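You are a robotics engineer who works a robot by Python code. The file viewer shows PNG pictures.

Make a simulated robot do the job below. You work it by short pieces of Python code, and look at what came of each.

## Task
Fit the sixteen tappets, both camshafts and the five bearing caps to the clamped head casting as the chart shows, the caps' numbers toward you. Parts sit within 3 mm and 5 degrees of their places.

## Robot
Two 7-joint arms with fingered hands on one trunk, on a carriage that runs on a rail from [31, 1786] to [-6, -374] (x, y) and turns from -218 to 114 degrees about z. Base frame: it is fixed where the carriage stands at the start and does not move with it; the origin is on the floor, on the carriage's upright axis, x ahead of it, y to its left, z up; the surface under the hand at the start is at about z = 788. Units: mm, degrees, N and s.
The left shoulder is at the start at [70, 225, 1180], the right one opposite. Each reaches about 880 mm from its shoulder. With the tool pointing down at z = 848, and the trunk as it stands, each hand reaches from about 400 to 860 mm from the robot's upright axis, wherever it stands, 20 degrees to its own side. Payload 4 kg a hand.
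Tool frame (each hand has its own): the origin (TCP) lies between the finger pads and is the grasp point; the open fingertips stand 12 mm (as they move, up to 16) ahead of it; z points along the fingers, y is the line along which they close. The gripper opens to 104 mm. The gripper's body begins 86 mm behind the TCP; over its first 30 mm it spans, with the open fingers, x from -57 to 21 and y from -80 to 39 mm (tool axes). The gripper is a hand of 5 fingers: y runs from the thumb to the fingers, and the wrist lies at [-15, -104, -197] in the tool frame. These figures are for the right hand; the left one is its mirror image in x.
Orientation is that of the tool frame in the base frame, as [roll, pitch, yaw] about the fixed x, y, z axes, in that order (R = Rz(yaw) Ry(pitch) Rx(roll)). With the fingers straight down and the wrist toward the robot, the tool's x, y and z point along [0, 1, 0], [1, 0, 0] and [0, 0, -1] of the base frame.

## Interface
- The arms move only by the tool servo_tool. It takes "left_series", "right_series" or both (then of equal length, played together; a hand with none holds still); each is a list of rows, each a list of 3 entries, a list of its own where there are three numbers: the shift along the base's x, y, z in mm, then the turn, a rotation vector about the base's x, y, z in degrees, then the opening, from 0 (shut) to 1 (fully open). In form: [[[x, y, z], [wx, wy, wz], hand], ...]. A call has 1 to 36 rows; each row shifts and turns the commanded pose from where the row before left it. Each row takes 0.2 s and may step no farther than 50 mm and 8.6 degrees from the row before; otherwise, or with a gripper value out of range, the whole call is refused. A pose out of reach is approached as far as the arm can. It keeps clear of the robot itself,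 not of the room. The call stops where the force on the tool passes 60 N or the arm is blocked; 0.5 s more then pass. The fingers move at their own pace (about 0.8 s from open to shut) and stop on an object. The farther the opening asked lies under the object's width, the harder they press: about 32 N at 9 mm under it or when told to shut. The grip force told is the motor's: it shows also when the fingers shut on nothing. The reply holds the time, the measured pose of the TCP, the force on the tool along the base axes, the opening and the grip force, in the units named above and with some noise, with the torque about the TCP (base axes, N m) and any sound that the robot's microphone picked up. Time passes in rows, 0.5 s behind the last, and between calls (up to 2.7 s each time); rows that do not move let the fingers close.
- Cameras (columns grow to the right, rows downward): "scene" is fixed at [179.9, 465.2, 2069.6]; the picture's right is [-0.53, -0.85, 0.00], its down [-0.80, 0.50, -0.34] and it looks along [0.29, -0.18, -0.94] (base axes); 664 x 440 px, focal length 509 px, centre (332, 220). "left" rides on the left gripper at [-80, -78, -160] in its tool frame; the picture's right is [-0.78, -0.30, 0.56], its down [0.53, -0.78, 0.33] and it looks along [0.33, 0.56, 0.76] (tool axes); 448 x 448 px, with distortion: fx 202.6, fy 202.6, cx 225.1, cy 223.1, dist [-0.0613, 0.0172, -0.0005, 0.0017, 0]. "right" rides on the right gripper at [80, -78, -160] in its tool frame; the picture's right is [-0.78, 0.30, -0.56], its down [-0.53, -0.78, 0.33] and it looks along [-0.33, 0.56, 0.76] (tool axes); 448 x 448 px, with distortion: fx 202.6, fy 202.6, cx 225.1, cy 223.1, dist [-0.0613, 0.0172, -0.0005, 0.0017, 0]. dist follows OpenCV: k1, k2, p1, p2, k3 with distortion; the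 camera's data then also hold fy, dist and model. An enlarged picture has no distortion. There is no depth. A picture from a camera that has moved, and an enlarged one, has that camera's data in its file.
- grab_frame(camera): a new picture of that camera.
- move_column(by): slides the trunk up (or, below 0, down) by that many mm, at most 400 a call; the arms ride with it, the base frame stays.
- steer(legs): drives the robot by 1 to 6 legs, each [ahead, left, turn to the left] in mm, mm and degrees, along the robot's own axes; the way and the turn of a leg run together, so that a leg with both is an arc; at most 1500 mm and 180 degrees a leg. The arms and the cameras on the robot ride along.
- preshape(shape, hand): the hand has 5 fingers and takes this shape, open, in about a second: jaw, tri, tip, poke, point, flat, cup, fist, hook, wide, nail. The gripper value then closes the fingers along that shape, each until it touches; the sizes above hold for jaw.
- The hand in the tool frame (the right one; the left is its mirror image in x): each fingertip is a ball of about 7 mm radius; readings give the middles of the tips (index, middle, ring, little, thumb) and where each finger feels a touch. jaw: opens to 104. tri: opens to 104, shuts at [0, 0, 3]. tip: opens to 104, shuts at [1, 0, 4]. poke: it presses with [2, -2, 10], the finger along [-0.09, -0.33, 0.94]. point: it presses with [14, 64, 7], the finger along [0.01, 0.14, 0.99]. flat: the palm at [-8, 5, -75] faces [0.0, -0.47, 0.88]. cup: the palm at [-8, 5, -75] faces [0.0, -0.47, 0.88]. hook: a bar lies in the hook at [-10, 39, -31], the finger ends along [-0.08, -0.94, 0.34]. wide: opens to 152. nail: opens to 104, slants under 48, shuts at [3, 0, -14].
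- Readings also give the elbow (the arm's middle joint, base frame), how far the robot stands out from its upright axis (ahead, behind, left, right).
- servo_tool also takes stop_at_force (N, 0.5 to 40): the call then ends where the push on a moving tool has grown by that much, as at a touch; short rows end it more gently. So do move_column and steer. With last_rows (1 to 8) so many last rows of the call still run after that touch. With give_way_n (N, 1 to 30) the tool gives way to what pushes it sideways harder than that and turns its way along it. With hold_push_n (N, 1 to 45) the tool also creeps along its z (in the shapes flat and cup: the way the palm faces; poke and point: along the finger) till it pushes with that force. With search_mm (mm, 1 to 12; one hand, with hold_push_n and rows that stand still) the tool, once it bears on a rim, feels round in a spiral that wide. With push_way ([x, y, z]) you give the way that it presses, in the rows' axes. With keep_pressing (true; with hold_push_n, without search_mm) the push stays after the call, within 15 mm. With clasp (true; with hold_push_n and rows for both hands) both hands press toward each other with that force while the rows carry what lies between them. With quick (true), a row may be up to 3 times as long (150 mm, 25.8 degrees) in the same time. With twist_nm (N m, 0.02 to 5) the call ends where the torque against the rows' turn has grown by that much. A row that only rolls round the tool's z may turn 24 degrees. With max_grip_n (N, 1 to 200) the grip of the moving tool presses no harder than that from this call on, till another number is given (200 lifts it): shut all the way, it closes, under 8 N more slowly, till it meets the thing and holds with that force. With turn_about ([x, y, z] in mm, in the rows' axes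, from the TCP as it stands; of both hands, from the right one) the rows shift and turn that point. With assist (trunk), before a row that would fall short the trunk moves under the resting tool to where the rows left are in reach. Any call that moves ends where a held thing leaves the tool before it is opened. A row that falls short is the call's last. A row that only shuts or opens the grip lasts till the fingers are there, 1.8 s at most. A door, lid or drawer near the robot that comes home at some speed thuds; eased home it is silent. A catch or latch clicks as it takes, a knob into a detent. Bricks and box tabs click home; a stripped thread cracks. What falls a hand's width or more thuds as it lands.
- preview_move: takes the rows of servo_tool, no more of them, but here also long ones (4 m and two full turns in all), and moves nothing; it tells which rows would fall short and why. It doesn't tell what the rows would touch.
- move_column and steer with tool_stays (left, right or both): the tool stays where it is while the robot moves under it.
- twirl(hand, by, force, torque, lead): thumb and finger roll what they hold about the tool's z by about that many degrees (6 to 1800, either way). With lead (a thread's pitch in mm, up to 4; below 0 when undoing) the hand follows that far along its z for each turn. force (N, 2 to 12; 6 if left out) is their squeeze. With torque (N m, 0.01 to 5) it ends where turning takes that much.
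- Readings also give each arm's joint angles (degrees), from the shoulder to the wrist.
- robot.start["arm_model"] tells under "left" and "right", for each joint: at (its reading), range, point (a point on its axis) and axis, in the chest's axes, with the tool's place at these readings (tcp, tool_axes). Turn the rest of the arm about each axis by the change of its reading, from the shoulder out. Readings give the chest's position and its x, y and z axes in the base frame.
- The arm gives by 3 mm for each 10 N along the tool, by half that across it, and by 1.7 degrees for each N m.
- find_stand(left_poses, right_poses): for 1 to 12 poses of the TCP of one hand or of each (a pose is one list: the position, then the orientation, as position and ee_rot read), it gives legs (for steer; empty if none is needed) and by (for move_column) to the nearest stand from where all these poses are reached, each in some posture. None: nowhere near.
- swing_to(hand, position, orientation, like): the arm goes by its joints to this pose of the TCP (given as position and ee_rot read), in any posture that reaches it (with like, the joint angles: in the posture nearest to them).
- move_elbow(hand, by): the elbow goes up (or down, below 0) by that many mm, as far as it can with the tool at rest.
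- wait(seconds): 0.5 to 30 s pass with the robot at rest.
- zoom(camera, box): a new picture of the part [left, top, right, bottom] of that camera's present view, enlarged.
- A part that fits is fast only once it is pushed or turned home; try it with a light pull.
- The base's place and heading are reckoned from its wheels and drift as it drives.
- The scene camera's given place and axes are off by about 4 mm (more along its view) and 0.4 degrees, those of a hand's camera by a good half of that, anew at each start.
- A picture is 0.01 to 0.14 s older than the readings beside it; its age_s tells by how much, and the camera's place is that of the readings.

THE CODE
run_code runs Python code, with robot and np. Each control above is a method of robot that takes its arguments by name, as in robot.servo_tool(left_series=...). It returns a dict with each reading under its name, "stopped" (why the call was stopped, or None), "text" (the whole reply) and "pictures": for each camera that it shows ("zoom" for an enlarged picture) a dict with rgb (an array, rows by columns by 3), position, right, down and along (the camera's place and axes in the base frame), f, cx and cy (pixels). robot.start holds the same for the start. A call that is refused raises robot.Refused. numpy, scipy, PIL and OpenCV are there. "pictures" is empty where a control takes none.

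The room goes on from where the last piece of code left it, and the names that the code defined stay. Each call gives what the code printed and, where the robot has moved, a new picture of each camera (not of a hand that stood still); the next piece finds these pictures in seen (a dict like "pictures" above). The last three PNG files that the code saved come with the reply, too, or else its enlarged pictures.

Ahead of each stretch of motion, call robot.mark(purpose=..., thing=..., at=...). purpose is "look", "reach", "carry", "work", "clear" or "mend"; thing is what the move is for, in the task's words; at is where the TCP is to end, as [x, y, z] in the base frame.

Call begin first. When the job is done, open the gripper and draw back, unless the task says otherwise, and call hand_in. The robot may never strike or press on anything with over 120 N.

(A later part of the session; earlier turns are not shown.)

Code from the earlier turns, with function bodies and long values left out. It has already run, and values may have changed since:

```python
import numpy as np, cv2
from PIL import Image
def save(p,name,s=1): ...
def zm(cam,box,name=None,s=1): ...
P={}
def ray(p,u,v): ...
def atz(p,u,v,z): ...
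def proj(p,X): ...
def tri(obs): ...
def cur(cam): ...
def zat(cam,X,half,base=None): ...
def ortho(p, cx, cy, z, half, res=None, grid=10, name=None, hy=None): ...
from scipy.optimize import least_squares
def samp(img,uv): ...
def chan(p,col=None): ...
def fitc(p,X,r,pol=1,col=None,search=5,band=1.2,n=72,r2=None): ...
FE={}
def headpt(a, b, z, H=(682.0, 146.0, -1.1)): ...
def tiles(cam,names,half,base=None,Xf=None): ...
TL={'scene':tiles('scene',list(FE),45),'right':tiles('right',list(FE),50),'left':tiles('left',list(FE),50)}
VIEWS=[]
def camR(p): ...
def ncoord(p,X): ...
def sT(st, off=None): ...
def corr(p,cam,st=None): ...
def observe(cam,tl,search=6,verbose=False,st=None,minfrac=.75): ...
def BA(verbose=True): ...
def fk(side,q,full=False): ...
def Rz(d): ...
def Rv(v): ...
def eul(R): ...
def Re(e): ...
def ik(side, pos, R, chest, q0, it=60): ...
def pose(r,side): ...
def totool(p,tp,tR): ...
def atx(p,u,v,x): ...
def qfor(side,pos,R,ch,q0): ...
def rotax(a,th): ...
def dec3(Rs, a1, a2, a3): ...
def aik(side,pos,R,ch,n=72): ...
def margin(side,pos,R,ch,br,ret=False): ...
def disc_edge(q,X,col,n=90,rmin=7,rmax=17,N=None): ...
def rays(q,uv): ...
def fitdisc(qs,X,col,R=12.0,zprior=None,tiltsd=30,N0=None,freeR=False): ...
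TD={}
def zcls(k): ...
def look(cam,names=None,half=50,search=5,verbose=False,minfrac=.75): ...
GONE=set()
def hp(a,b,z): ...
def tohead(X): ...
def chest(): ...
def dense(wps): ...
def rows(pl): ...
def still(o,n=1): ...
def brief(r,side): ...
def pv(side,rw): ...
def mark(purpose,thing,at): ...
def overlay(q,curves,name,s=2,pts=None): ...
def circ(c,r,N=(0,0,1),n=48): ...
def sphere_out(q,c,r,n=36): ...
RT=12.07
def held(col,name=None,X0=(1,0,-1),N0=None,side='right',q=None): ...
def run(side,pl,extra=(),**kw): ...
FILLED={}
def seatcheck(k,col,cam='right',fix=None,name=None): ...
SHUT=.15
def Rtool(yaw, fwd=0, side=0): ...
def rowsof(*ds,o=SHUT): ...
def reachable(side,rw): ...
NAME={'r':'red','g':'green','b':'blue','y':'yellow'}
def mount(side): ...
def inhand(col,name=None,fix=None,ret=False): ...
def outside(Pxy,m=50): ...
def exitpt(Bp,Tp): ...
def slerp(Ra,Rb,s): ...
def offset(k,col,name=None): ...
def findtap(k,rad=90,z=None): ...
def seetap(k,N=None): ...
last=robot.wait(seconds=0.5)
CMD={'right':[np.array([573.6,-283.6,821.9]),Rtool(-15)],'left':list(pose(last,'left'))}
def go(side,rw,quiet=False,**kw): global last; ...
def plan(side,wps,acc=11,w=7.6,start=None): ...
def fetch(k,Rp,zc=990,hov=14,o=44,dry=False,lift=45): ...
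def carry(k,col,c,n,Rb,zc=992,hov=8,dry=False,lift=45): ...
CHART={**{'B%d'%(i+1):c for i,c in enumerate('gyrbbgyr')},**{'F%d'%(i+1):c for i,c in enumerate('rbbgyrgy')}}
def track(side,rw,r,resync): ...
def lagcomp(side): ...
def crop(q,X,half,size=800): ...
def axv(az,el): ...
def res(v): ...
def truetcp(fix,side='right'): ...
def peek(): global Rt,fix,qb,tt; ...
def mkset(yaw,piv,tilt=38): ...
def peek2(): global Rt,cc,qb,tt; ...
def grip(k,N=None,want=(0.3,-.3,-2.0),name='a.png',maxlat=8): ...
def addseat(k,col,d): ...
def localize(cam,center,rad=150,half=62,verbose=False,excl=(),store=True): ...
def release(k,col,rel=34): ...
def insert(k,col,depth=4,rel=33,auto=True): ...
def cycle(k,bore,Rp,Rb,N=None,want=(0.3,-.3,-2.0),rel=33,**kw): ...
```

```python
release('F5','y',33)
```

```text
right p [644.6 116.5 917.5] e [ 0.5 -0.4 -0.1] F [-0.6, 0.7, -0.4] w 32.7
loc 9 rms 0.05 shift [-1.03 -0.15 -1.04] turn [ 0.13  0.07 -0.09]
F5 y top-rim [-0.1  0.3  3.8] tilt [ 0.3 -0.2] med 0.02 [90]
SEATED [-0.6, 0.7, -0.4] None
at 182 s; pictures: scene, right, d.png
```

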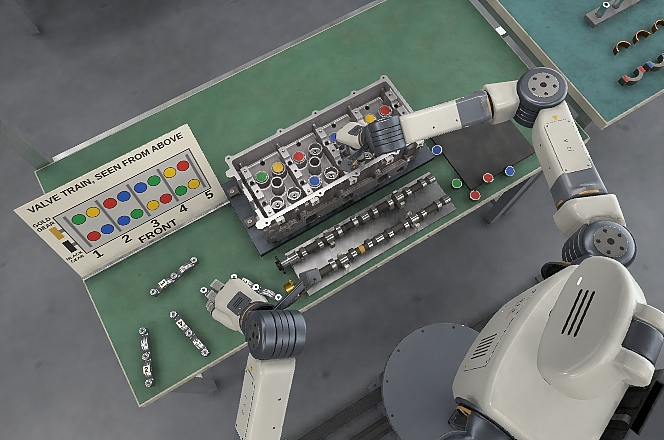

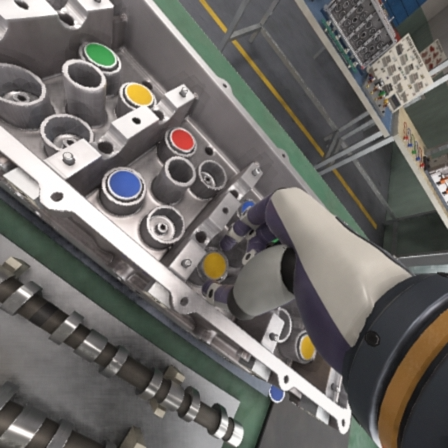

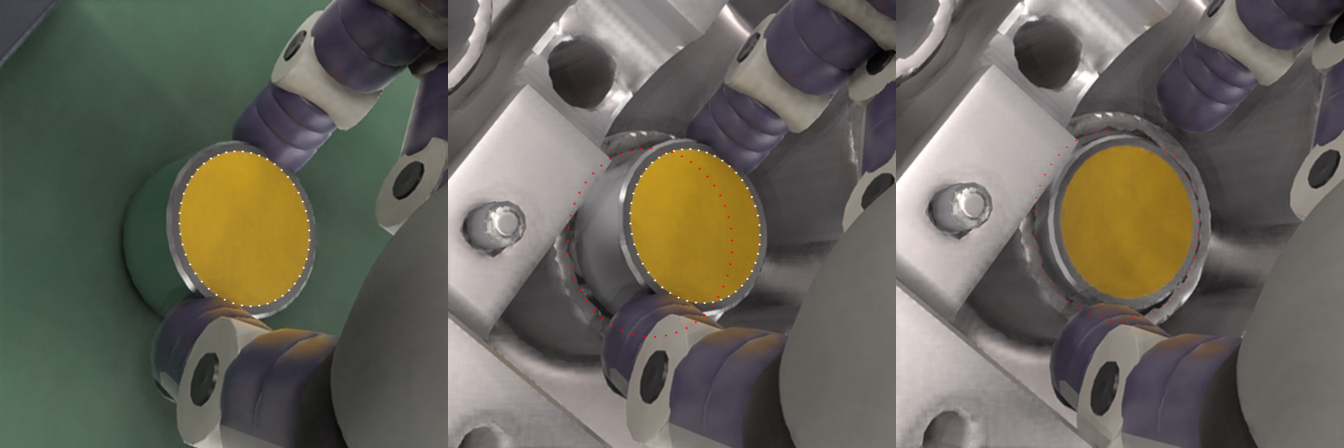

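```python
q=corr(P['Rb'],'right',0); q2=corr(P['R2'],'right',0)
ortho(q2,670,-170,790.6,55,name='a.png')
for yw in(65,75,85,95): print('g1',yw); fetch('g1',Rtool(yw),dry=True)
for yw in(80,90): print('b4',yw); fetch('b4',Rtool(yw,0,24),dry=True)
print(FE['g1']['X'])
```

```text
g1 65
right hand would fall short: row 8, 9, 10, 11, 12, 13 (row 8: joint 7 at its end (1 is at the shoulder); short by 41.0 mm and 7.0 degrees; another posture of the arm reaches the last pose; with assist the robot looks for a place from which the rows are in reach)
right fingertips at the last pose, as now bent (base frame): [[696.0, -146.0, 808.0], [692.0, -173.0, 865.0], [706.0, -183.0, 874.0], [717.0, -189.0, 879.0], [676.0, -189.0, 809.0]]
g1 75
right hand would fall short: row 8, 9, 10, 11, 12, 13, 14 (row 8: joint 7 at its end (1 is at the shoulder); short by 25.0 mm and 5.0 degrees; another posture of the arm reaches the last pose; with assist the robot looks for a place from which the rows are in reach)
right fingertips at the last pose, as now bent (base frame): [[692.0, -144.0, 808.0], [693.0, -172.0, 865.0], [708.0, -179.0, 874.0], [720.0, -183.0, 879.0], [679.0, -191.0, 809.0]]
g1 85
right hand would fall short: row 8, 9, 10, 11, 12, 13, 14, 15 (row 8: joint 7 at its end (1 is at the shoulder); short by 16.0 mm and 4.0 degrees; another posture of the arm reaches the last pose; with assist the robot looks for a place from which the rows are in reach)
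right fingertips at the last pose, as now bent (base frame): [[688.0, -144.0, 808.0], [694.0, -171.0, 865.0], [711.0, -175.0, 874.0], [723.0, -177.0, 879.0], [684.0, -192.0, 809.0]]
g1 95
right hand would fall short: row 8, 9, 10, 11, 12, 13, 14, 15, 16 (row 8: joint 7 at its end (1 is at the shoulder); short by 11.0 mm and 3.0 degrees; another posture of the arm reaches the last pose; with assist the robot looks for a place from which the rows are in reach)
right fingertips at the last pose, as now bent (base frame): [[684.0, -144.0, 808.0], [694.0, -169.0, 865.0], [711.0, -171.0, 874.0], [723.0, -171.0, 879.0], [688.0, -192.0, 809.0]]
b4 80
b4 90
right hand would fall short: row 17, 19 (row 17: joint 5, 7 at its end (1 is at the shoulder); short by 9.0 mm and 1.0 degrees; another posture of the arm reaches the last pose; with assist the robot looks for a place from which the rows are in reach)
right fingertips at the last pose, as now bent (base frame): [[421.0, -242.0, 807.0], [406.0, -268.0, 862.0], [417.0, -271.0, 877.0], [426.0, -273.0, 887.0], [421.0, -290.0, 808.0]]
[ 685.6 -166.8  798.8]
at 182 s; pictures: scene, a.png
```

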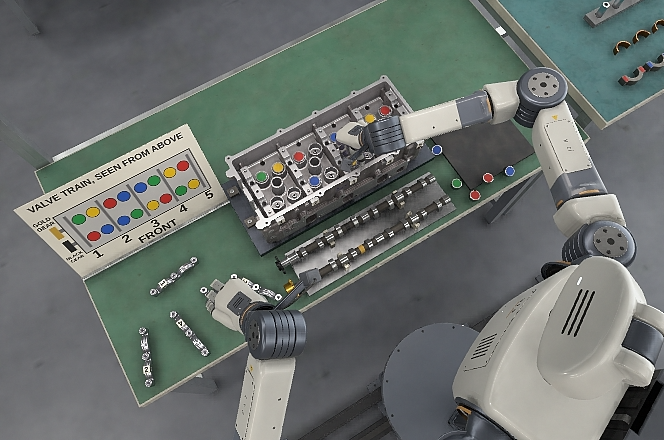

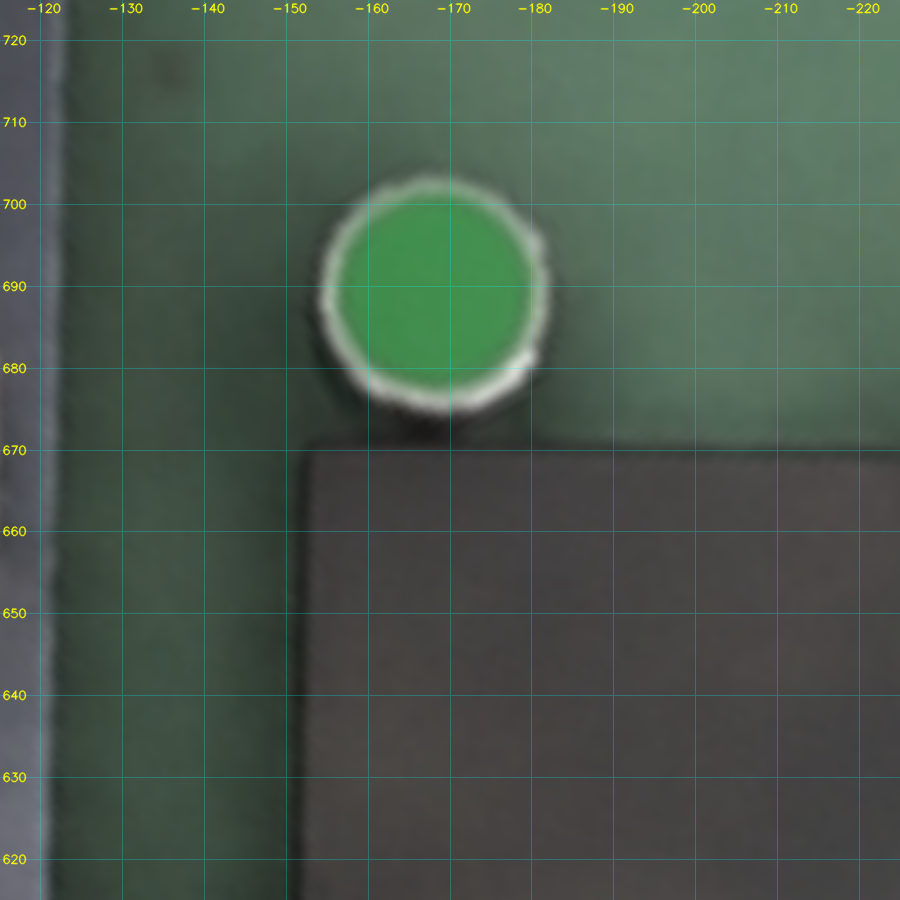

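```python
Rp=Rtool(15); assert fetch('g1',Rp,o=36) is None and not last['stopped']
c,Rt,d=seetap('g1'); print(c,d['c'])
dl=Rt@(c-np.array([0.2,0,2.4]))+lagcomp('right'); ax=Rt[:,2]; a=dl@ax; lat=dl-a*ax; o=36/104
mark('reach','green tappet',CMD['right'][0]+dl)
go('right',rowsof(lat*.6+ax*a*.4,lat*.4+ax*a*.4,ax*a*.2,o=o))
c,Rt,d=seetap('g1'); print(c,d['c']); zm('right',[165,210,275,320],'a.png',2);
```

```text
right t 185.9 p [ 685.3 -166.3  811.5] yaw 14.8 zax [  0.1  -0.1 -57.3] F [0.9, -0.1, 0.2] T [-0.03, 0.03, -0.01] w 34.8 g 0.0 stop None
   q [70.9, 76.8, -97.1, 90.6, -119.1, 31.3, -142.7] el [341.4, -357.4, 1150.5] tips [0.4, 24.5, 4.2] [-0.1, -25.5, 2.6] {}
   > right joints allow a turn about the tool's z of: [180.0, 0.0]
   err [-0.3  0.5 -1.3] [-0.1 -0.1 -0.2] 16 rows
[-0.5  0.2 12.3] [ 685.9 -166.5  800.1]
right t 186.9 p [ 684.1 -167.4  800.6] yaw 14.8 zax [  0.1  -0.1 -57.3] F [-1.0, 0.0, 0.2] T [0.02, 0.01, 0.01] w 34.8 g 0.0 stop None
   q [69.7, 76.1, -97.4, 89.6, -120.1, 30.0, -141.8] el [343.3, -355.2, 1144.5] tips [0.4, 24.5, 4.2] [-0.1, -25.5, 2.6] {}
   > right joints allow a turn about the tool's z of: [170.0, 0.0]
[0.3 0.6 1.9] [ 686.  -166.1  800.4]
at 187 s; pictures: scene, right, a.png
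```

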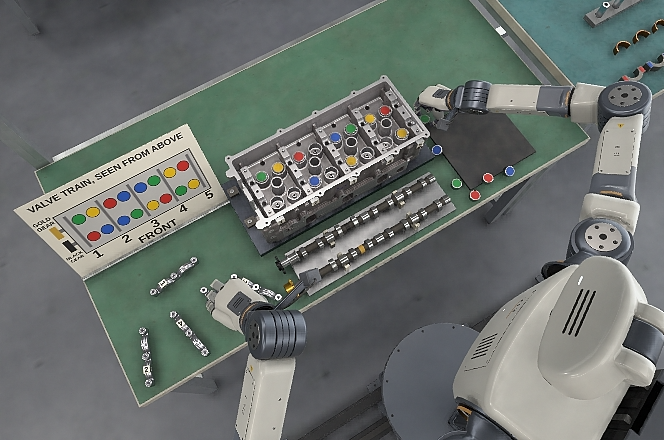

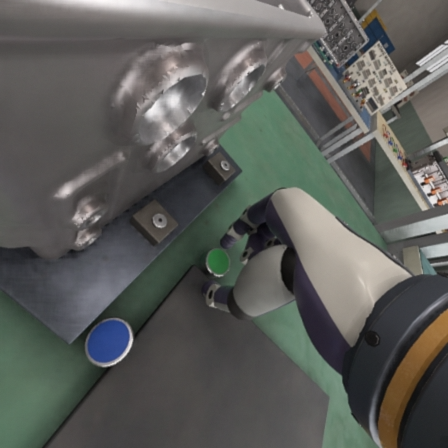

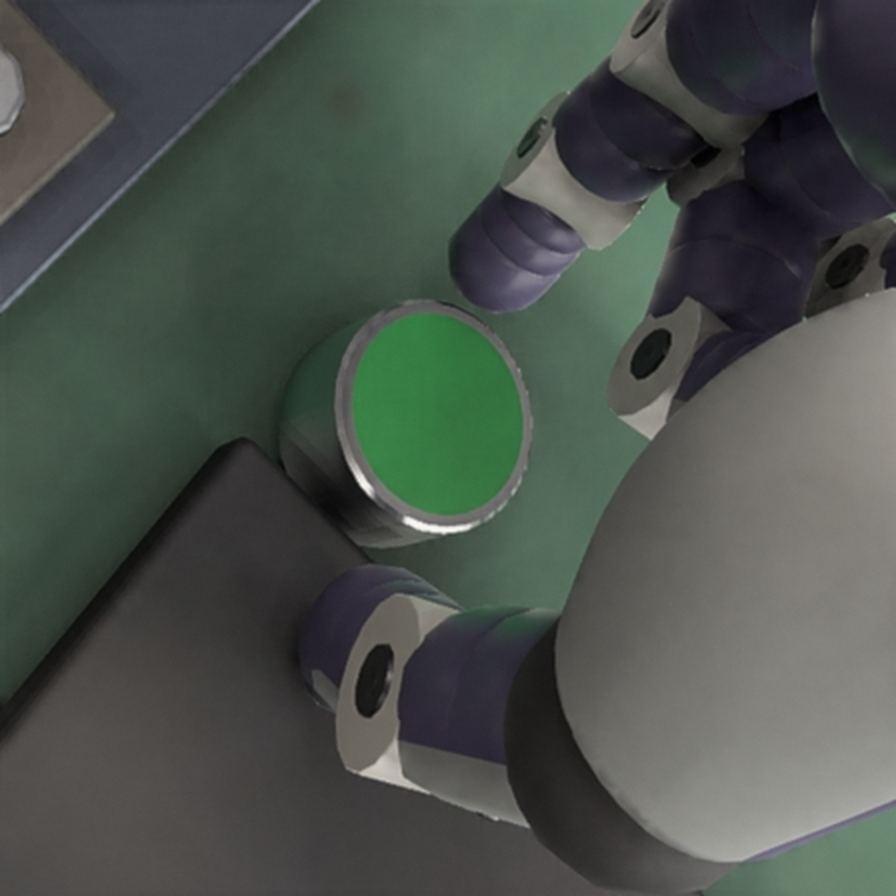

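```python
yv=Rt[:,1].copy(); yv[2]=0
mark('work','green tappet',CMD['right'][0]+yv*19.5)
go('right',rowsof(*[yv*s for s in(4,5,5,4,1.5)],o=o))
FE['g1']=dict(FE['g1']); 
for v_ in VIEWS:
    if 'g1' in v_['obs']: v_['obs']['t_g1old']=v_['obs'].pop('g1')
FE['t_g1old']=dict(FE['g1']); GONE.add('t_g1old'); FE['g1']['X']=FE['g1']['X']+yv*13
c,Rt,d=seetap('g1'); print(c,d['c'],d['tilt']); zm('right',[165,210,275,320],'a.png',2);
```

```text
right t 188.2 p [ 705.5 -161.3  800.8] yaw 14.8 zax [  0.1  -0.1 -57.3] F [-0.1, -0.2, -0.2] T [-0.01, 0.0, 0.06] w 35.6 g 0.1 stop None
   q [70.3, 73.0, -97.0, 85.2, -116.5, 30.2, -145.3] el [356.4, -342.1, 1142.8] tips [0.4, 24.5, 4.2] [0.4, -26.0, 3.8] {}
   > right joints allow a turn about the tool's z of: [160.0, 0.0]
[ 0.3 -7.1  2.3] [ 698.5 -162.1  800.3] [ 0.3 -0.1]
at 188 s; pictures: scene, right, a.png
```

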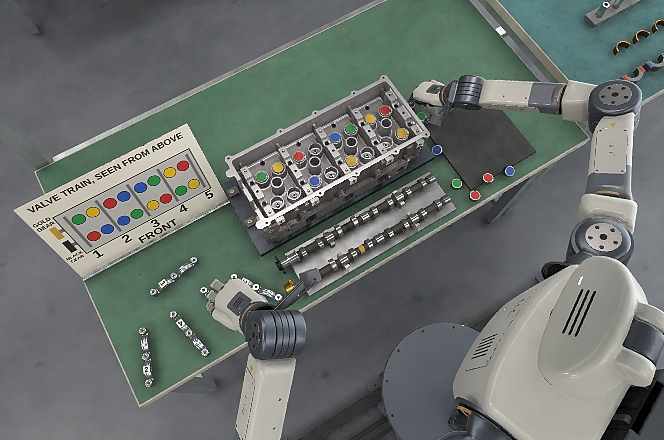

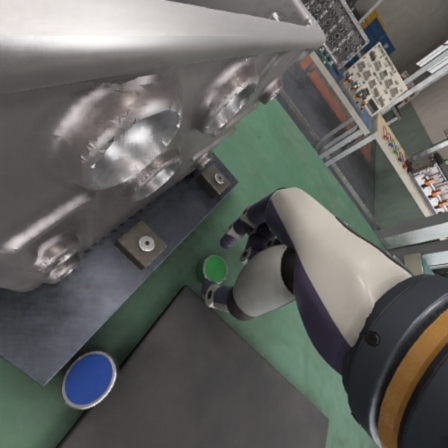

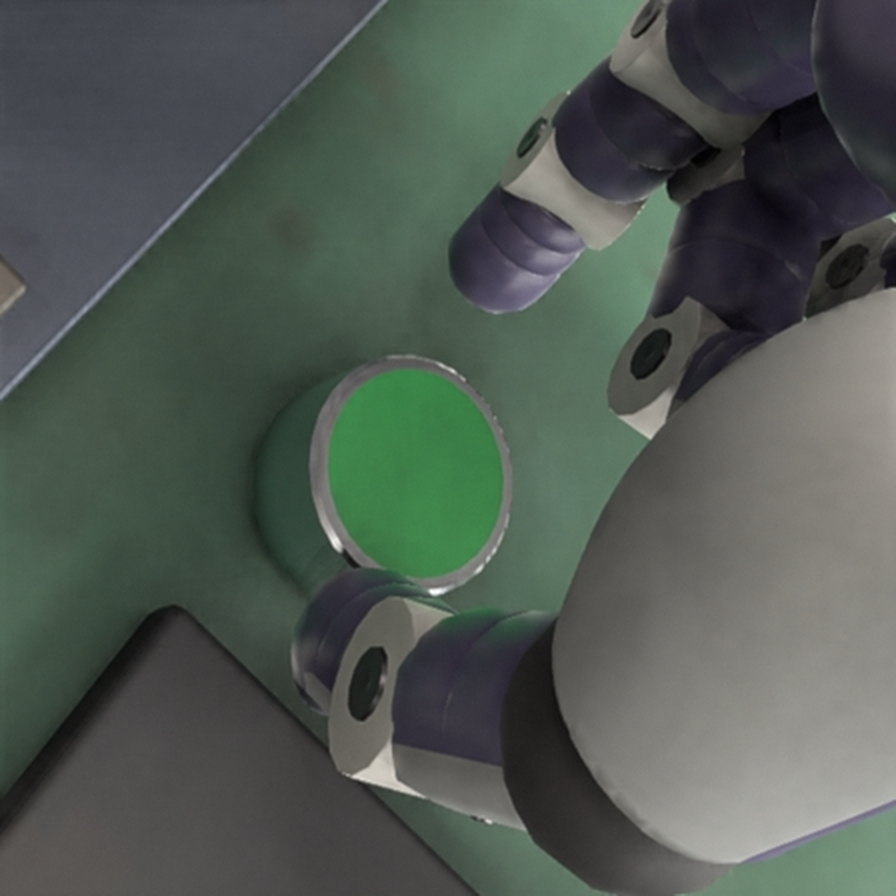

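```python
def closeon(k,name='c.png'):
    GONE.add(k); r=last; c,n=inhand(k[0],name); assert 21<r['right_grip_width']<29
    T=np.array(r['right_fingertips'])[[0,4]]; dep=-(T-c)@n; print('  balls below top',dep,'side',c[0]-T[:,0].mean())
    assert dep.min()>2.9 and abs(c[0]-T[:,0].mean())<3.5
    return c,n
mark('reach','green tappet',CMD['right'][0]-yv*2.5+[0,0,-4])
go('right',rowsof(-yv*2+[0,0,-1.5],-yv*.5+[0,0,-2.4],[0,0,0],o=o)+still(SHUT),max_grip_n=9)
c,n=closeon('g1')
assert carry('F7','g',c,n,Rtool(9,6),hov=9) is None and not last['stopped']
insert('F7','g')
```

```text
right t 189.9 p [ 701.4 -162.7  797. ] yaw 14.8 zax [  0.1  -0.1 -57.3] F [-0.5, -0.3, -0.2] T [-0.03, 0.02, -0.01] w 24.5 g 8.8 stop None
   q [69.8, 73.1, -97.1, 85.2, -117.2, 29.7, -144.7] el [356.1, -343.2, 1139.9] tips [0.9, 15.5, 4.5] [-0.2, -21.0, 3.0] {'right_touch': [[1.3, 11.4, 4.2], None, None, None, [1.0, -15.5, 2.4]]}
   > right joints allow a turn about the tool's z of: [160.0, 0.0]
in hand [ 1.4 -3.7 -2. ] tilt [ 0.7 -0.3] med 0.02
  balls below top [6.6 5. ] side 1.001346691226591
right t 193.2 p [644.2  11.1 929.6] yaw 8.7 zax [ -5.8  -0.8 -57. ] F [0.2, 0.1, -0.1] T [0.02, 0.01, 0.01] w 24.1 g 8.8 stop None
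   q [85.6, 62.3, -92.3, 106.7, -121.0, 68.3, -117.8] el [408.4, -300.0, 1169.0] tips [0.9, 15.5, 4.5] [-0.2, -21.0, 3.0] {'right_touch': [[0.8, 11.7, 3.5], None, None, None, [0.6, -15.9, 2.7]]}
   > right joints allow a turn about the tool's z of: [310.0, -30.0]
   err [ 0.5 -0.5 -1.4] [ 0.1 -0.1 -0.3] 14 rows
loc 9 rms 0.07 shift [-0.6   0.03 -0.6 ] turn [0.21 0.01 0.  ]
in hand [ 1.4 -3.6 -2. ] tilt [ 0.8 -0.4] med 0.02
bottom - bore [ 0.3 -0.5  8.3] tilt [5.3 1.4]
right p [644.5  12.  925.5] e [0.5 0.1 0.7] F [0.2, 0.0, -1.2] w 24.7
loc 9 rms 0.07 shift [ 0.15 -0.85 -1.28] turn [0.24 0.12 0.07]
in hand [ 1.6 -2.6 -2.2] tilt [0.4 1.6] med 0.02
bottom - bore [1.  0.8 3.6] tilt [7.4 1.4]
right t 195.5 p [643.6  12.2 918.7] yaw 8.7 zax [ -5.8  -0.8 -57. ] F [0.0, -0.6, 0.2] T [-0.05, 0.0, -0.03] w 24.7 g 9.2 stop None
   q [84.3, 62.1, -92.7, 106.5, -122.4, 67.1, -117.0] el [406.0, -293.3, 1163.0] tips [-0.7, 16.5, 4.2] [1.5, -20.2, 0.9] {'right_touch': [[0.6, 13.0, 3.4], None, None, None, [1.7, -15.2, 2.1]]}
   > right joints allow a turn about the tool's z of: [310.0, -30.0]
loc 9 rms 0.08 shift [-1.02 -0.95 -0.46] turn [0.18 0.17 0.02]
in hand [ 1.4 -3.  -2.2] tilt [0.1 1.3] med 0.02
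bottom - bore [-0.2  0.1 -3.3] tilt [7.1 1. ]
right p [641.5  11.7 916.5] e [-1.3 -0.3 -1.3] F [0.3, 0.1, 1.3] w 29.8
loc 9 rms 0.07 shift [-0.99 -1.07  0.01] turn [ 0.22  0.08 -0.  ]
F7 g top-rim [-0.1  0.4  3.7] tilt [ 0.4 -0.3] med 0.02 [90]
SEATED [0.3, 0.1, 1.3] None
at 197 s; pictures: scene, right, d.png
```

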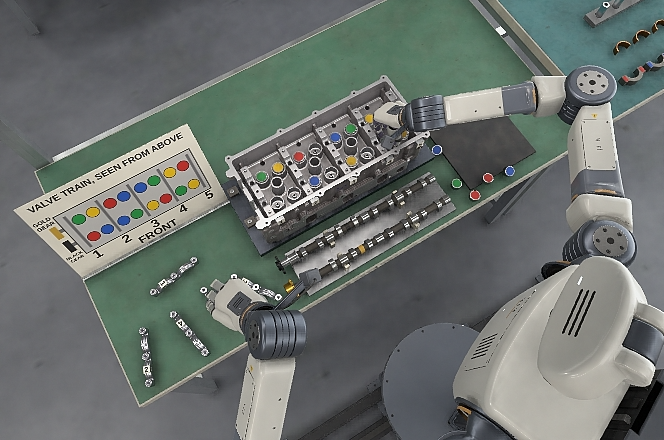

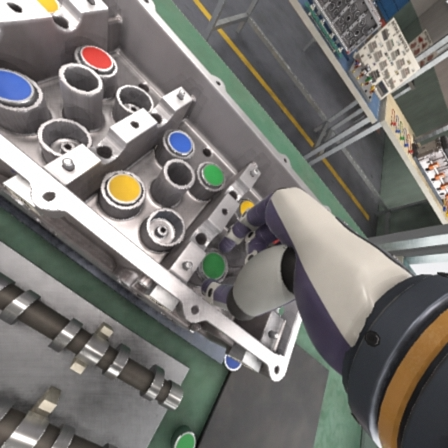

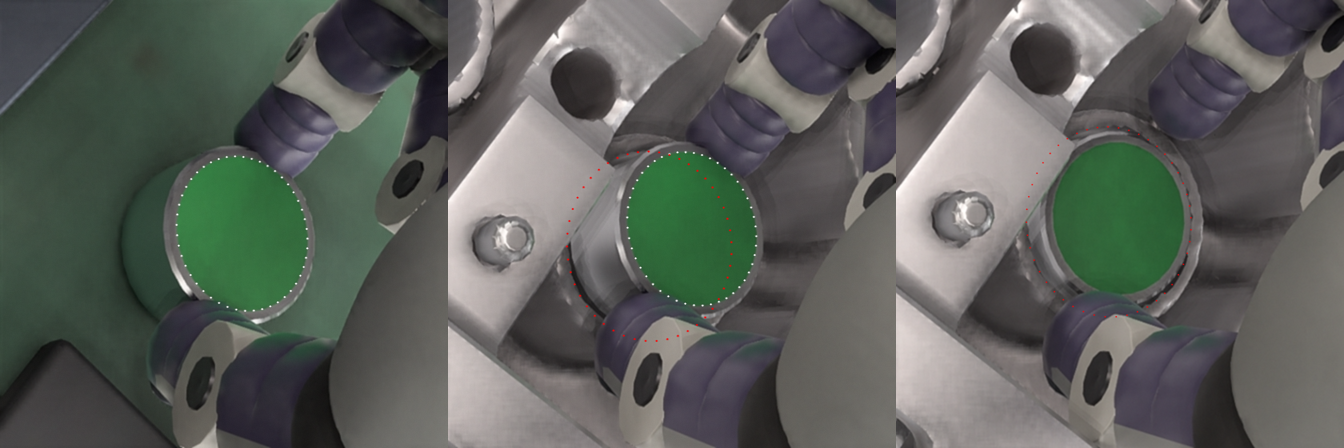

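```python
cycle('r3','F6',Rtool(15),Rtool(-9,6.3),want=(0.3,-.6,-1.6))
```

```text
right t 199.9 p [ 439.5 -201.7  819. ] yaw 15.3 zax [  0.1  -0.2 -57.3] F [-0.1, -0.7, -0.4] T [0.01, -0.01, 0.02] w 43.6 g 0.1 stop None
   q [85.1, 114.5, -124.2, 132.0, -150.0, 31.8, -127.4] el [131.2, -421.1, 1180.0] tips [-0.2, 29.5, 4.7] [-0.5, -30.7, 3.3] {}
   > right joints allow a turn about the tool's z of: [340.0, -20.0]
   err [-2.3  0.2 -1.6] [-0.2 -0.1  0.3] 15 rows
see r3 c [-0.1  0.4 11.5] world-map [-1.2  0.4  1.3] tilt [0.1 0.1] med 0.02 [90] move [  1.   -0.2 -13.1]
right p [ 442.5 -202.8  806.7] e [ 0.6 -0.5  0. ] F [-0.9, 0.1, 0.2] w 37.3
  before closing [ 1.1 -1.5 -1.1]
right t 202.3 p [ 442.4 -202.8  806.7] yaw 15.3 zax [  0.1  -0.2 -57.3] F [-0.1, -0.1, 0.2] T [0.03, 0.03, -0.01] w 25.2 g 9.5 stop None
   q [86.8, 113.1, -127.6, 130.4, -153.2, 31.0, -124.9] el [137.9, -421.0, 1175.0] tips [-0.5, 18.4, 4.5] [-0.8, -19.0, 3.3] {'right_touch': [[-0.1, 13.7, 3.4], None, None, None, [0.4, -14.6, 2.9]]}
   > right joints allow a turn about the tool's z of: [20.0, -20.0]
in hand [ 1.3 -2.  -1.1] tilt [ 0.5 -0.2] med 0.02
  balls below top [5.7 4.4] side 1.953026408525651
right t 205.9 p [643.5  68.5 932.6] yaw -8.8 zax [ -5.9   0.7 -57. ] F [0.0, 0.6, -0.2] T [-0.03, 0.01, 0.03] w 25.2 g 8.6 stop None
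   q [87.8, 49.7, -94.3, 103.0, -123.9, 81.5, -94.0] el [449.1, -228.2, 1171.8] tips [1.0, 17.6, 3.7] [-0.8, -19.0, 3.3] {'right_touch': [[-0.5, 13.9, 3.9], None, None, None, [0.6, -14.1, 2.8]]}
   > right joints allow a turn about the tool's z of: [290.0, -60.0]
   err [0.8 0.8 0.5] [-0.3 -0.4  0.2] 16 rows
loc 9 rms 0.04 shift [ 0.75 -1.34 -0.09] turn [ 0.03  0.01 -0.04]
in hand [ 0.8 -1.7 -0.4] tilt [ 0.6 -0.6] med 0.02
bottom - bore [ 1.1 -0.7  9. ] tilt [ 5.5 -0. ]
right p [640.4  67.7 924.8] e [-0.9 -0.6 -0.5] F [-0.1, 0.6, -0.6] w 25.2
loc 9 rms 0.03 shift [-0.99 -0.21  0.89] turn [ 0.09  0.02 -0.  ]
in hand [ 0.9 -1.7 -0.5] tilt [ 0.6 -0.6] med 0.02
bottom - bore [-0.2  0.3  1.6] tilt [ 5.4 -0.1]
right t 208.2 p [642.1  67.7 918.1] yaw -8.8 zax [ -5.9   0.8 -57. ] F [0.2, -0.4, 0.6] T [0.0, 0.0, 0.06] w 25.2 g 8.9 stop None
   q [86.5, 49.5, -94.9, 103.0, -125.2, 80.5, -93.0] el [448.3, -232.2, 1165.1] tips [0.6, 18.2, 3.3] [-0.8, -19.0, 3.3] {'right_touch': [[-0.3, 15.0, 4.4], None, None, None, [0.5, -14.1, 3.1]]}
   > right joints allow a turn about the tool's z of: [290.0, -60.0]
loc 9 rms 0.04 shift [-0.15  0.28 -0.35] turn [0.1  0.04 0.02]
in hand [ 0.7 -1.5 -0.1] tilt [ 0.7 -0.6] med 0.03
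bottom - bore [-0.2 -0.3 -5.1] tilt [5.4 0. ]
right p [642.6  67.5 918.1] e [ 0.3 -0.1  0. ] F [1.8, -0.1, 0.1] w 32.3
loc 9 rms 0.04 shift [-0.11  0.51 -0.24] turn [ 0.12  0.   -0.02]
F6 r top-rim [-0.3  0.1  3.4] tilt [0. 0.] med 0.02 [90]
SEATED [1.8, -0.1, 0.1] [None, None, None, None, [-1.9, -42.3, -19.8]]
at 209 s; pictures: scene, right, d.png
```

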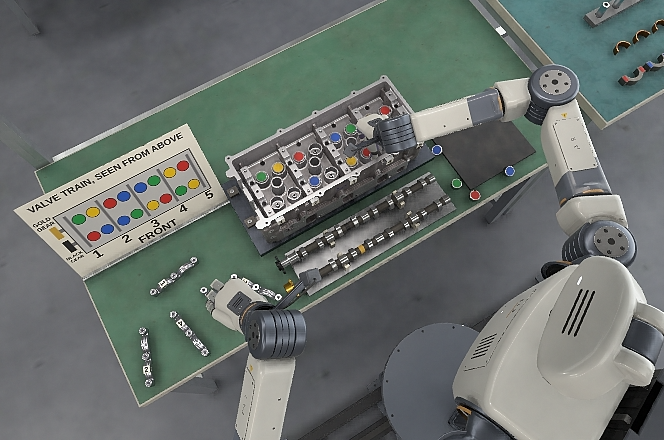

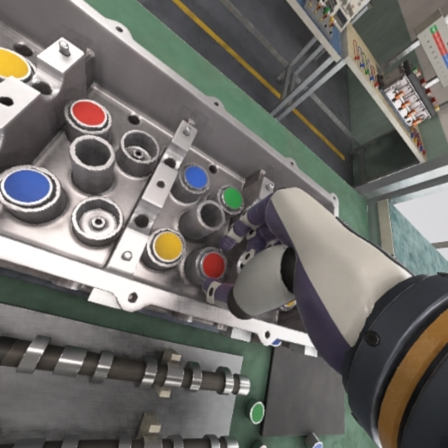

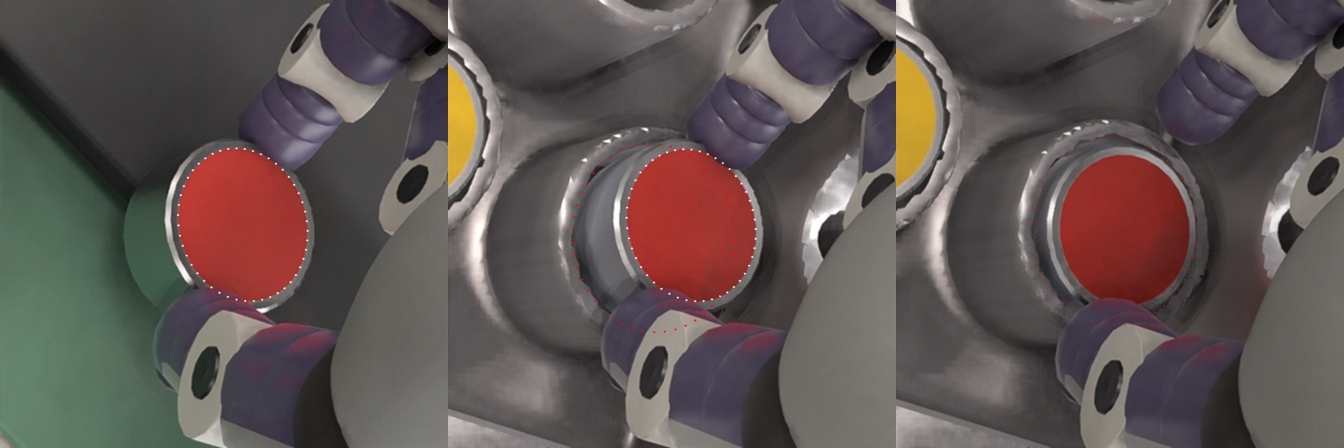

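```python
cycle('g4','F4',Rtool(22),Rtool(-9,7),want=(0.3,-.6,-1.8))
```

```text
right t 212.9 p [ 474.  -123.   812.6] yaw 21.9 zax [ -0.2  -0.1 -57.3] F [-0.1, -0.3, 0.1] T [-0.05, 0.02, -0.01] w 43.8 g 0.1 stop None
   q [74.7, 96.5, -114.5, 131.3, -156.9, 36.9, -112.9] el [236.9, -407.3, 1175.8] tips [-0.3, 29.6, 3.7] [-0.1, -29.5, 3.5] {}
   > right joints allow a turn about the tool's z of: [320.0, -10.0]
   err [-1.9  0.7 -0.2] [-0.1  0.2 -0.1] 15 rows
see g4 c [-1.7 -0.1 14.5] world-map [ 1.  -0.6  0.3] tilt [-0.   0.1] med 0.01 [90] move [  1.2  -1.7 -16.3]
right p [ 475.5 -124.   797.9] e [-0.3  0.7  0.9] F [0.5, 0.6, -0.4] w 38.0
  before closing [ 0.1  0.2 -0.8]
right t 215.4 p [ 476.1 -124.1  796.3] yaw 21.9 zax [ -0.1  -0.  -57.3] F [0.0, -0.4, 0.5] T [0.01, 0.0, 0.0] w 27.9 g 9.0 stop None
   q [73.6, 94.4, -116.3, 129.0, -161.5, 35.4, -108.5] el [248.3, -405.7, 1173.9] tips [1.2, 19.2, 3.0] [-0.1, -18.6, 2.0] {'right_touch': [[1.2, 14.7, 3.5], None, None, None, [1.4, -13.0, 2.2]]}
   > right joints allow a turn about the tool's z of: [0.0, -10.0]
in hand [ 0.8 -1.1 -2.7] tilt [0.1 0.8] med 0.02
  balls below top [5.5 5. ] side 0.2829966834882206
right t 219.3 p [642.5 175.4 931.3] yaw -8.9 zax [ -7.1   1.  -56.8] F [-0.7, 0.2, -0.8] T [-0.03, -0.02, 0.0] w 27.8 g 9.5 stop None
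   q [88.8, 32.4, -94.9, 91.2, -121.2, 84.1, -89.3] el [479.2, -136.3, 1169.9] tips [1.2, 19.2, 3.0] [0.3, -17.4, 2.2] {'right_touch': [[1.8, 15.3, 2.1], None, None, None, [1.2, -13.0, 2.4]]}
   > right joints allow a turn about the tool's z of: [100.0, -60.0]
   err [-1.5 -0.1  0.8] [-0.1  0.2  0.1] 17 rows
loc 9 rms 0.06 shift [-1.13 -1.73 -0.58] turn [ 0.16 -0.02 -0.23]
in hand [ 0.5 -0.6 -2.2] tilt [0.1 1.1] med 0.02
bottom - bore [-1.  -0.7 10. ] tilt [ 8.  -1.1]
right p [645.1 175.8 923. ] e [ 0.5 -0.2 -0.4] F [0.5, -0.2, -1.3] w 28.3
loc 9 rms 0.06 shift [-0.33 -1.04 -0.32] turn [0.09 0.03 0.03]
in hand [ 0.5 -0.6 -2.3] tilt [0.2 0.7] med 0.02
bottom - bore [ 1.6 -0.3  2. ] tilt [ 7.8 -1. ]
right t 221.4 p [644.  177.6 919.5] yaw -8.9 zax [ -7.1   1.  -56.8] F [0.0, -0.3, -0.7] T [0.0, -0.01, 0.02] w 28.3 g 8.7 stop None
   q [87.7, 32.0, -95.4, 90.4, -122.2, 83.0, -88.9] el [478.6, -132.5, 1164.8] tips [1.2, 19.2, 3.0] [-0.5, -17.8, 1.7] {'right_touch': [[0.5, 15.6, 3.4], None, None, None, [0.7, -13.0, 2.2]]}
   > right joints allow a turn about the tool's z of: [100.0, -60.0]
loc 9 rms 0.06 shift [-0.58 -0.16  0.28] turn [ 0.12  0.02 -0.05]
in hand [ 0.3 -0.6 -2. ] tilt [0.5 0.9] med 0.02
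bottom - bore [ 0.3  0.1 -3. ] tilt [ 7.9 -0.8]
right p [644.3 177.5 919.3] e [ 0.2 -0.1 -0.1] F [0.0, -1.1, -0.1] w 31.7
loc 9 rms 0.06 shift [-0.73 -0.12  0.26] turn [ 0.13  0.01 -0.05]
F4 g top-rim [0.3 0.  3.3] tilt [ 0.1 -0.3] med 0.02 [90]
SEATED [0.0, -1.1, -0.1] [None, None, None, None, [-1.1, -42.2, -17.9]]
at 223 s; pictures: scene, right, d.png
```

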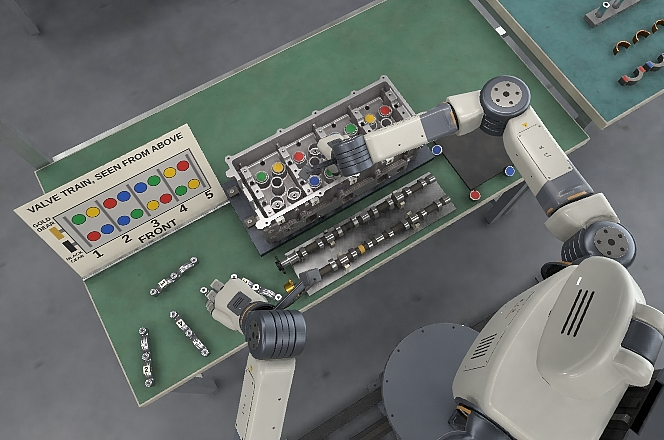

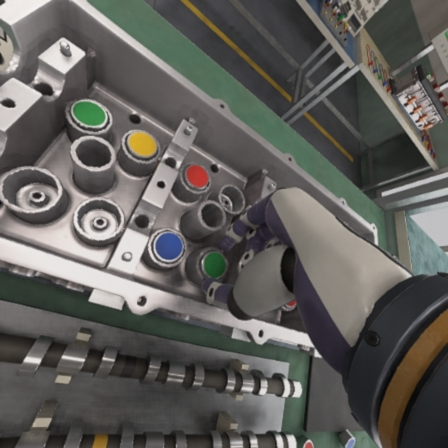

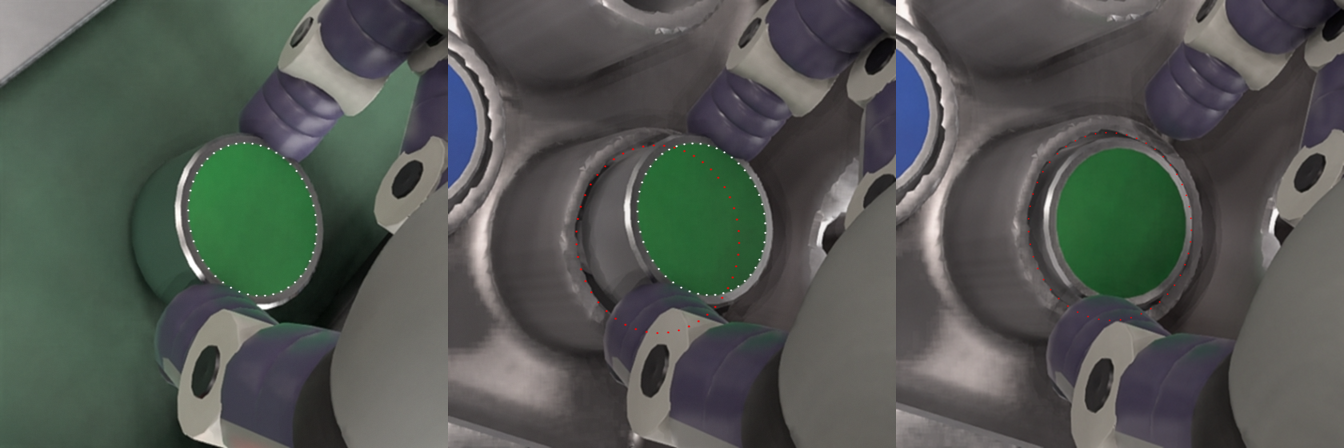

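```python
for yw in(25,32,40,48,56): print('r4',yw); fetch('r4',Rtool(yw),hov=-3,dry=True)
def Ralign(N,yaw,frac=1.):
    a=np.cross([0,0,1],N); a=a/np.linalg.norm(a)*np.degrees(np.arccos(N[2]))*frac; return Rv(a)@Rtool(yaw)
NB={k:TD[k]['N'] for k in('b2','b4')}
for k in NB:
    qs_=[corr(TL[c][k],c,0) for c in('scene','right')]; d=fitdisc(qs_,FE[k]['X'],'b',R=RT,N0=NB[k],tiltsd=200); NB[k]=d['N']; FE[k]['X']=d['c']; print(k,d['c'],d['tilt'])
for yw in(-20,-10,0,10,20): print('b2',yw); fetch('b2',Ralign(NB['b2'],yw),hov=-3,dry=True)
for yw in(55,65,75,85): print('b4',yw); fetch('b4',Ralign(NB['b4'],yw),hov=-3,dry=True)
```

```text
r4 25
r4 32
r4 40
r4 48
r4 56
b2 [ 586.4 -136.   801.4] [-3.  21.5]
b4 [ 426.7 -268.2  801.2] [-25.    0.8]
b2 -20
b2 -10
b2 0
b2 10
b2 20
b4 55
b4 65
b4 75
b4 85
right hand would fall short: row 19 (row 19: joint 5, 7 at its end (1 is at the shoulder); short by 6.0 mm and 1.0 degrees; another posture of the arm reaches the last pose; with assist the robot looks for a place from which the rows are in reach)
right fingertips at the last pose, as now bent (base frame): [[432.0, -246.0, 794.0], [414.0, -274.0, 847.0], [425.0, -277.0, 861.0], [433.0, -279.0, 872.0], [427.0, -292.0, 794.0]]
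at 223 s; pictures: scene
```

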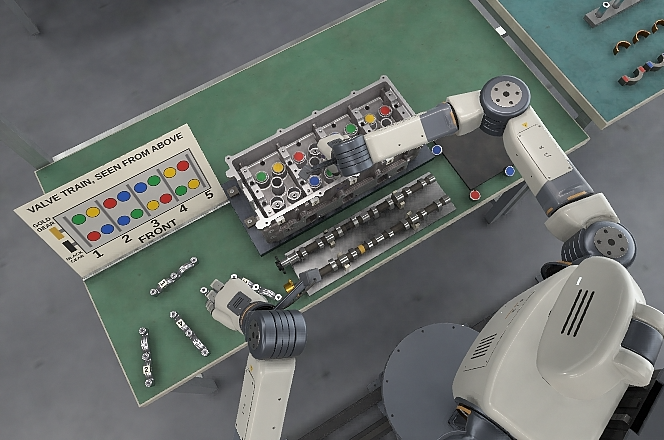

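```python
cycle('r4','F1',Rtool(38),Rtool(10,6.5),want=(0.3,-.6,-1.7))
```

```text
right t 226.4 p [ 419.5 -145.7  811.7] yaw 38.0 zax [ -0.1   0.3 -57.3] F [1.0, 0.4, -0.3] T [-0.03, 0.01, -0.02] w 40.8 g 0.0 stop None
   q [79.9, 108.6, -122.7, 132.9, -140.5, 23.1, -149.3] el [167.1, -423.1, 1187.1] tips [0.0, 29.6, 4.1] [0.8, -28.9, 3.4] {}
   > right joints allow a turn about the tool's z of: [30.0, -10.0]
   err [-2.1 -1.1 -1.1] [ 0.3  0.1 -0. ] 17 rows
see r4 c [-0.9  1.6 12.8] world-map [ 0.1 -0.2 -0. ] tilt [0.  0.1] med 0.02 [90] move [  2.5   0.4 -14.5]
right p [ 421.4 -145.1  796.4] e [-0.9 -0.3 -0.9] F [-0.6, -0.7, 0.1] w 38.6
  before closing [ 0.2 -0.8 -2.6]
right t 228.9 p [ 421.5 -145.3  796.5] yaw 38.0 zax [ -0.1   0.2 -57.3] F [0.4, -0.7, -0.6] T [0.01, -0.01, -0.01] w 24.0 g 9.1 stop None
   q [82.6, 106.5, -127.5, 130.8, -145.5, 22.0, -144.9] el [180.8, -418.6, 1178.5] tips [1.0, 18.6, 3.9] [-0.5, -20.2, 2.6] {'right_touch': [[-0.4, 13.7, 3.9], None, None, None, [-0.2, -13.0, 2.8]]}
   > right joints allow a turn about the tool's z of: [20.0, -10.0]
in hand [ 0.4 -2.6 -2.5] tilt [0.1 0.4] med 0.02
  balls below top [6.3 5.2] side 0.1942318344574271
right t 233.4 p [649.6 331.  929.9] yaw 9.9 zax [ -6.   -1.1 -57. ] F [-0.1, 0.5, -1.1] T [-0.02, 0.03, 0.03] w 23.8 g 9.7 stop None
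   q [89.1, 9.7, -96.3, 65.8, -117.6, 72.5, -107.6] el [473.9, -1.3, 1169.9] tips [1.0, 18.6, 3.9] [-1.2, -19.6, 2.5] {'right_touch': [[0.8, 13.0, 3.8], None, None, None, [0.2, -14.0, 3.6]]}
   > right joints allow a turn about the tool's z of: [50.0, -40.0]
   err [ 1.4 -1.5 -0.7] [-0.  -0.4 -0.1] 20 rows
loc 2 rms 0.01 shift [-1.85 -0.56  0.38] turn [-0.01  0.06 -0.19]
in hand [-0.2 -2.5 -2.6] tilt [0.9 0.6] med 0.02
bottom - bore [ 2.9 -2.   8.9] tilt [6.4 2. ]
right p [647.5 333.9 926. ] e [0.9 0.1 1.2] F [-0.5, -0.2, -0.6] w 23.8
loc 2 rms 0.01 shift [-0.57 -0.41 -0.65] turn [ 0.06 -0.01 -0.16]
in hand [-0.2 -2.5 -2.6] tilt [0.7 0.5] med 0.02
bottom - bore [-0.4  0.2  4. ] tilt [6.4 1.8]
right t 235.6 p [648.3 334.5 918.6] yaw 9.9 zax [ -6.  -1. -57.] F [1.0, 0.1, 1.1] T [0.01, -0.03, 0.07] w 23.8 g 9.4 stop None
   q [88.2, 9.4, -96.9, 66.0, -118.5, 71.8, -106.6] el [473.4, 1.0, 1167.4] tips [1.0, 18.6, 3.9] [-1.2, -19.6, 2.5] {'right_touch': [[-0.4, 13.6, 5.5], None, None, None, [0.4, -13.8, 3.2]]}
   > right joints allow a turn about the tool's z of: [50.0, -50.0]
loc 2 rms 0.01 shift [-0.27 -0.12  0.49] turn [ 0.02 -0.04 -0.11]
in hand [-0.1 -2.5 -2.7] tilt [0.6 0.7] med 0.02
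bottom - bore [-0.6  0.4 -2.6] tilt [6.5 1.7]
NOT IN
at 236 s; pictures: scene, right, c.png, a.png
```

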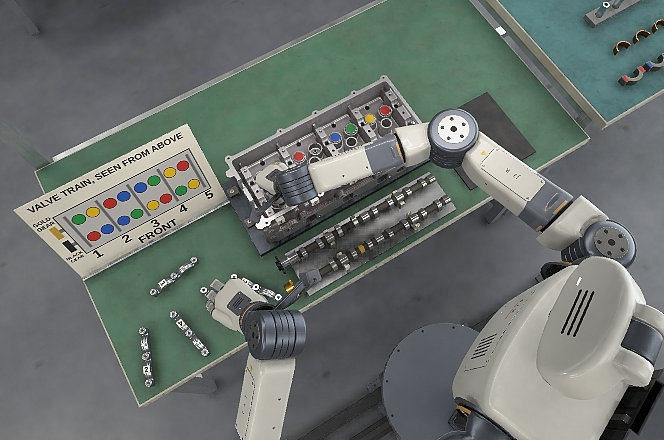

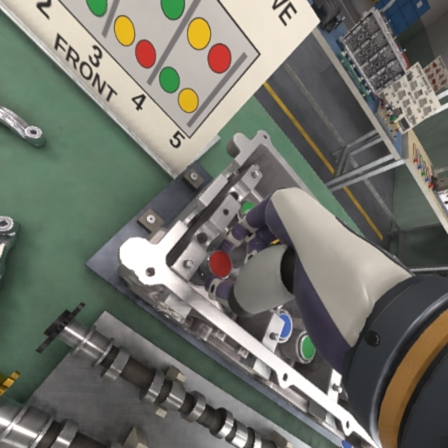

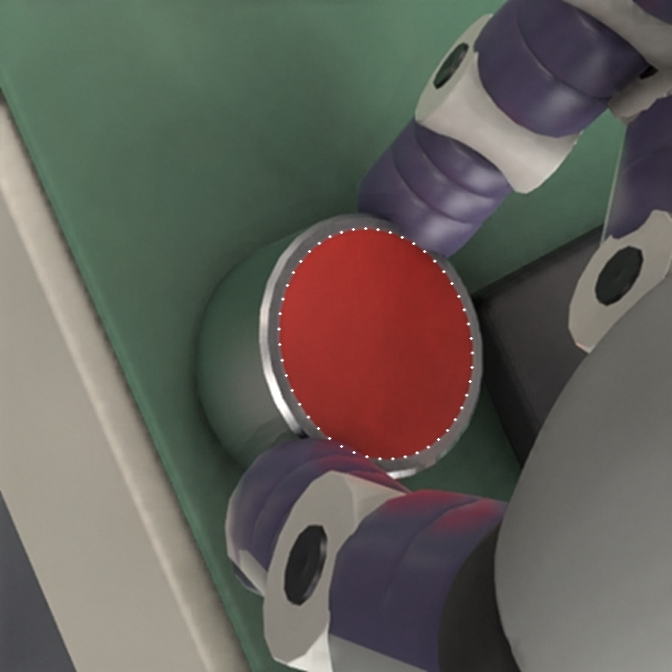

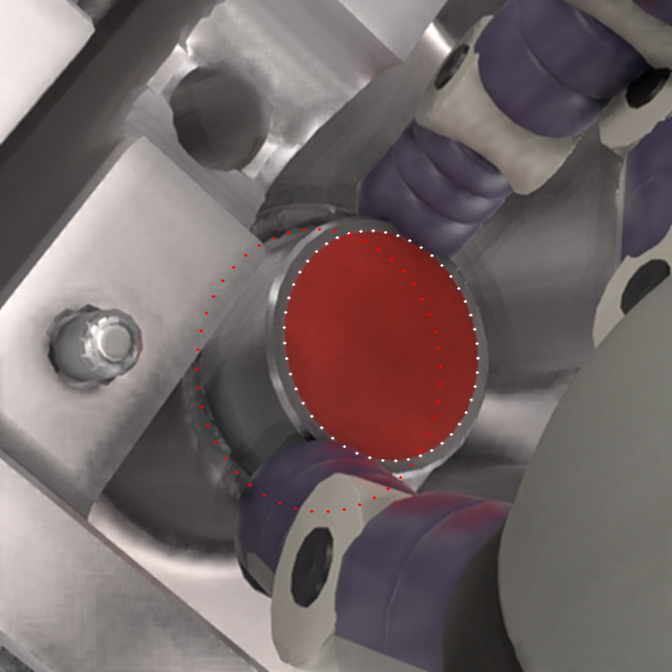

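```python
release('F1','r',33)
fix=localize('right',hp(-80,200,930),rad=200)
CAMP1=[fix(corr(zat('right',X_,60),'right')) for X_ in([530,380,815],[525,280,815])]
overlay(CAMP1[0],[],'a.png');overlay(CAMP1[1],[],'b.png');
```

```text
right p [647.2 334.1 917.5] e [-0.7 -0.2 -0.7] F [0.8, 0.3, 0.3] w 30.9
loc 2 rms 0.01 shift [-0.22 -1.01 -0.03] turn [ 0.02 -0.06 -0.19]
F1 r top-rim [-0.  -0.1  3.7] tilt [ 0.4 -0.1] med 0.02 [90]
SEATED [0.8, 0.3, 0.3] [None, None, None, None, [2.4, -42.4, -20.3]]
loc 2 rms 0.02 shift [-0.19 -0.93 -0.16] turn [ 0.   -0.06 -0.18]
at 237 s; pictures: scene, right, d.png, a.png, b.png
```

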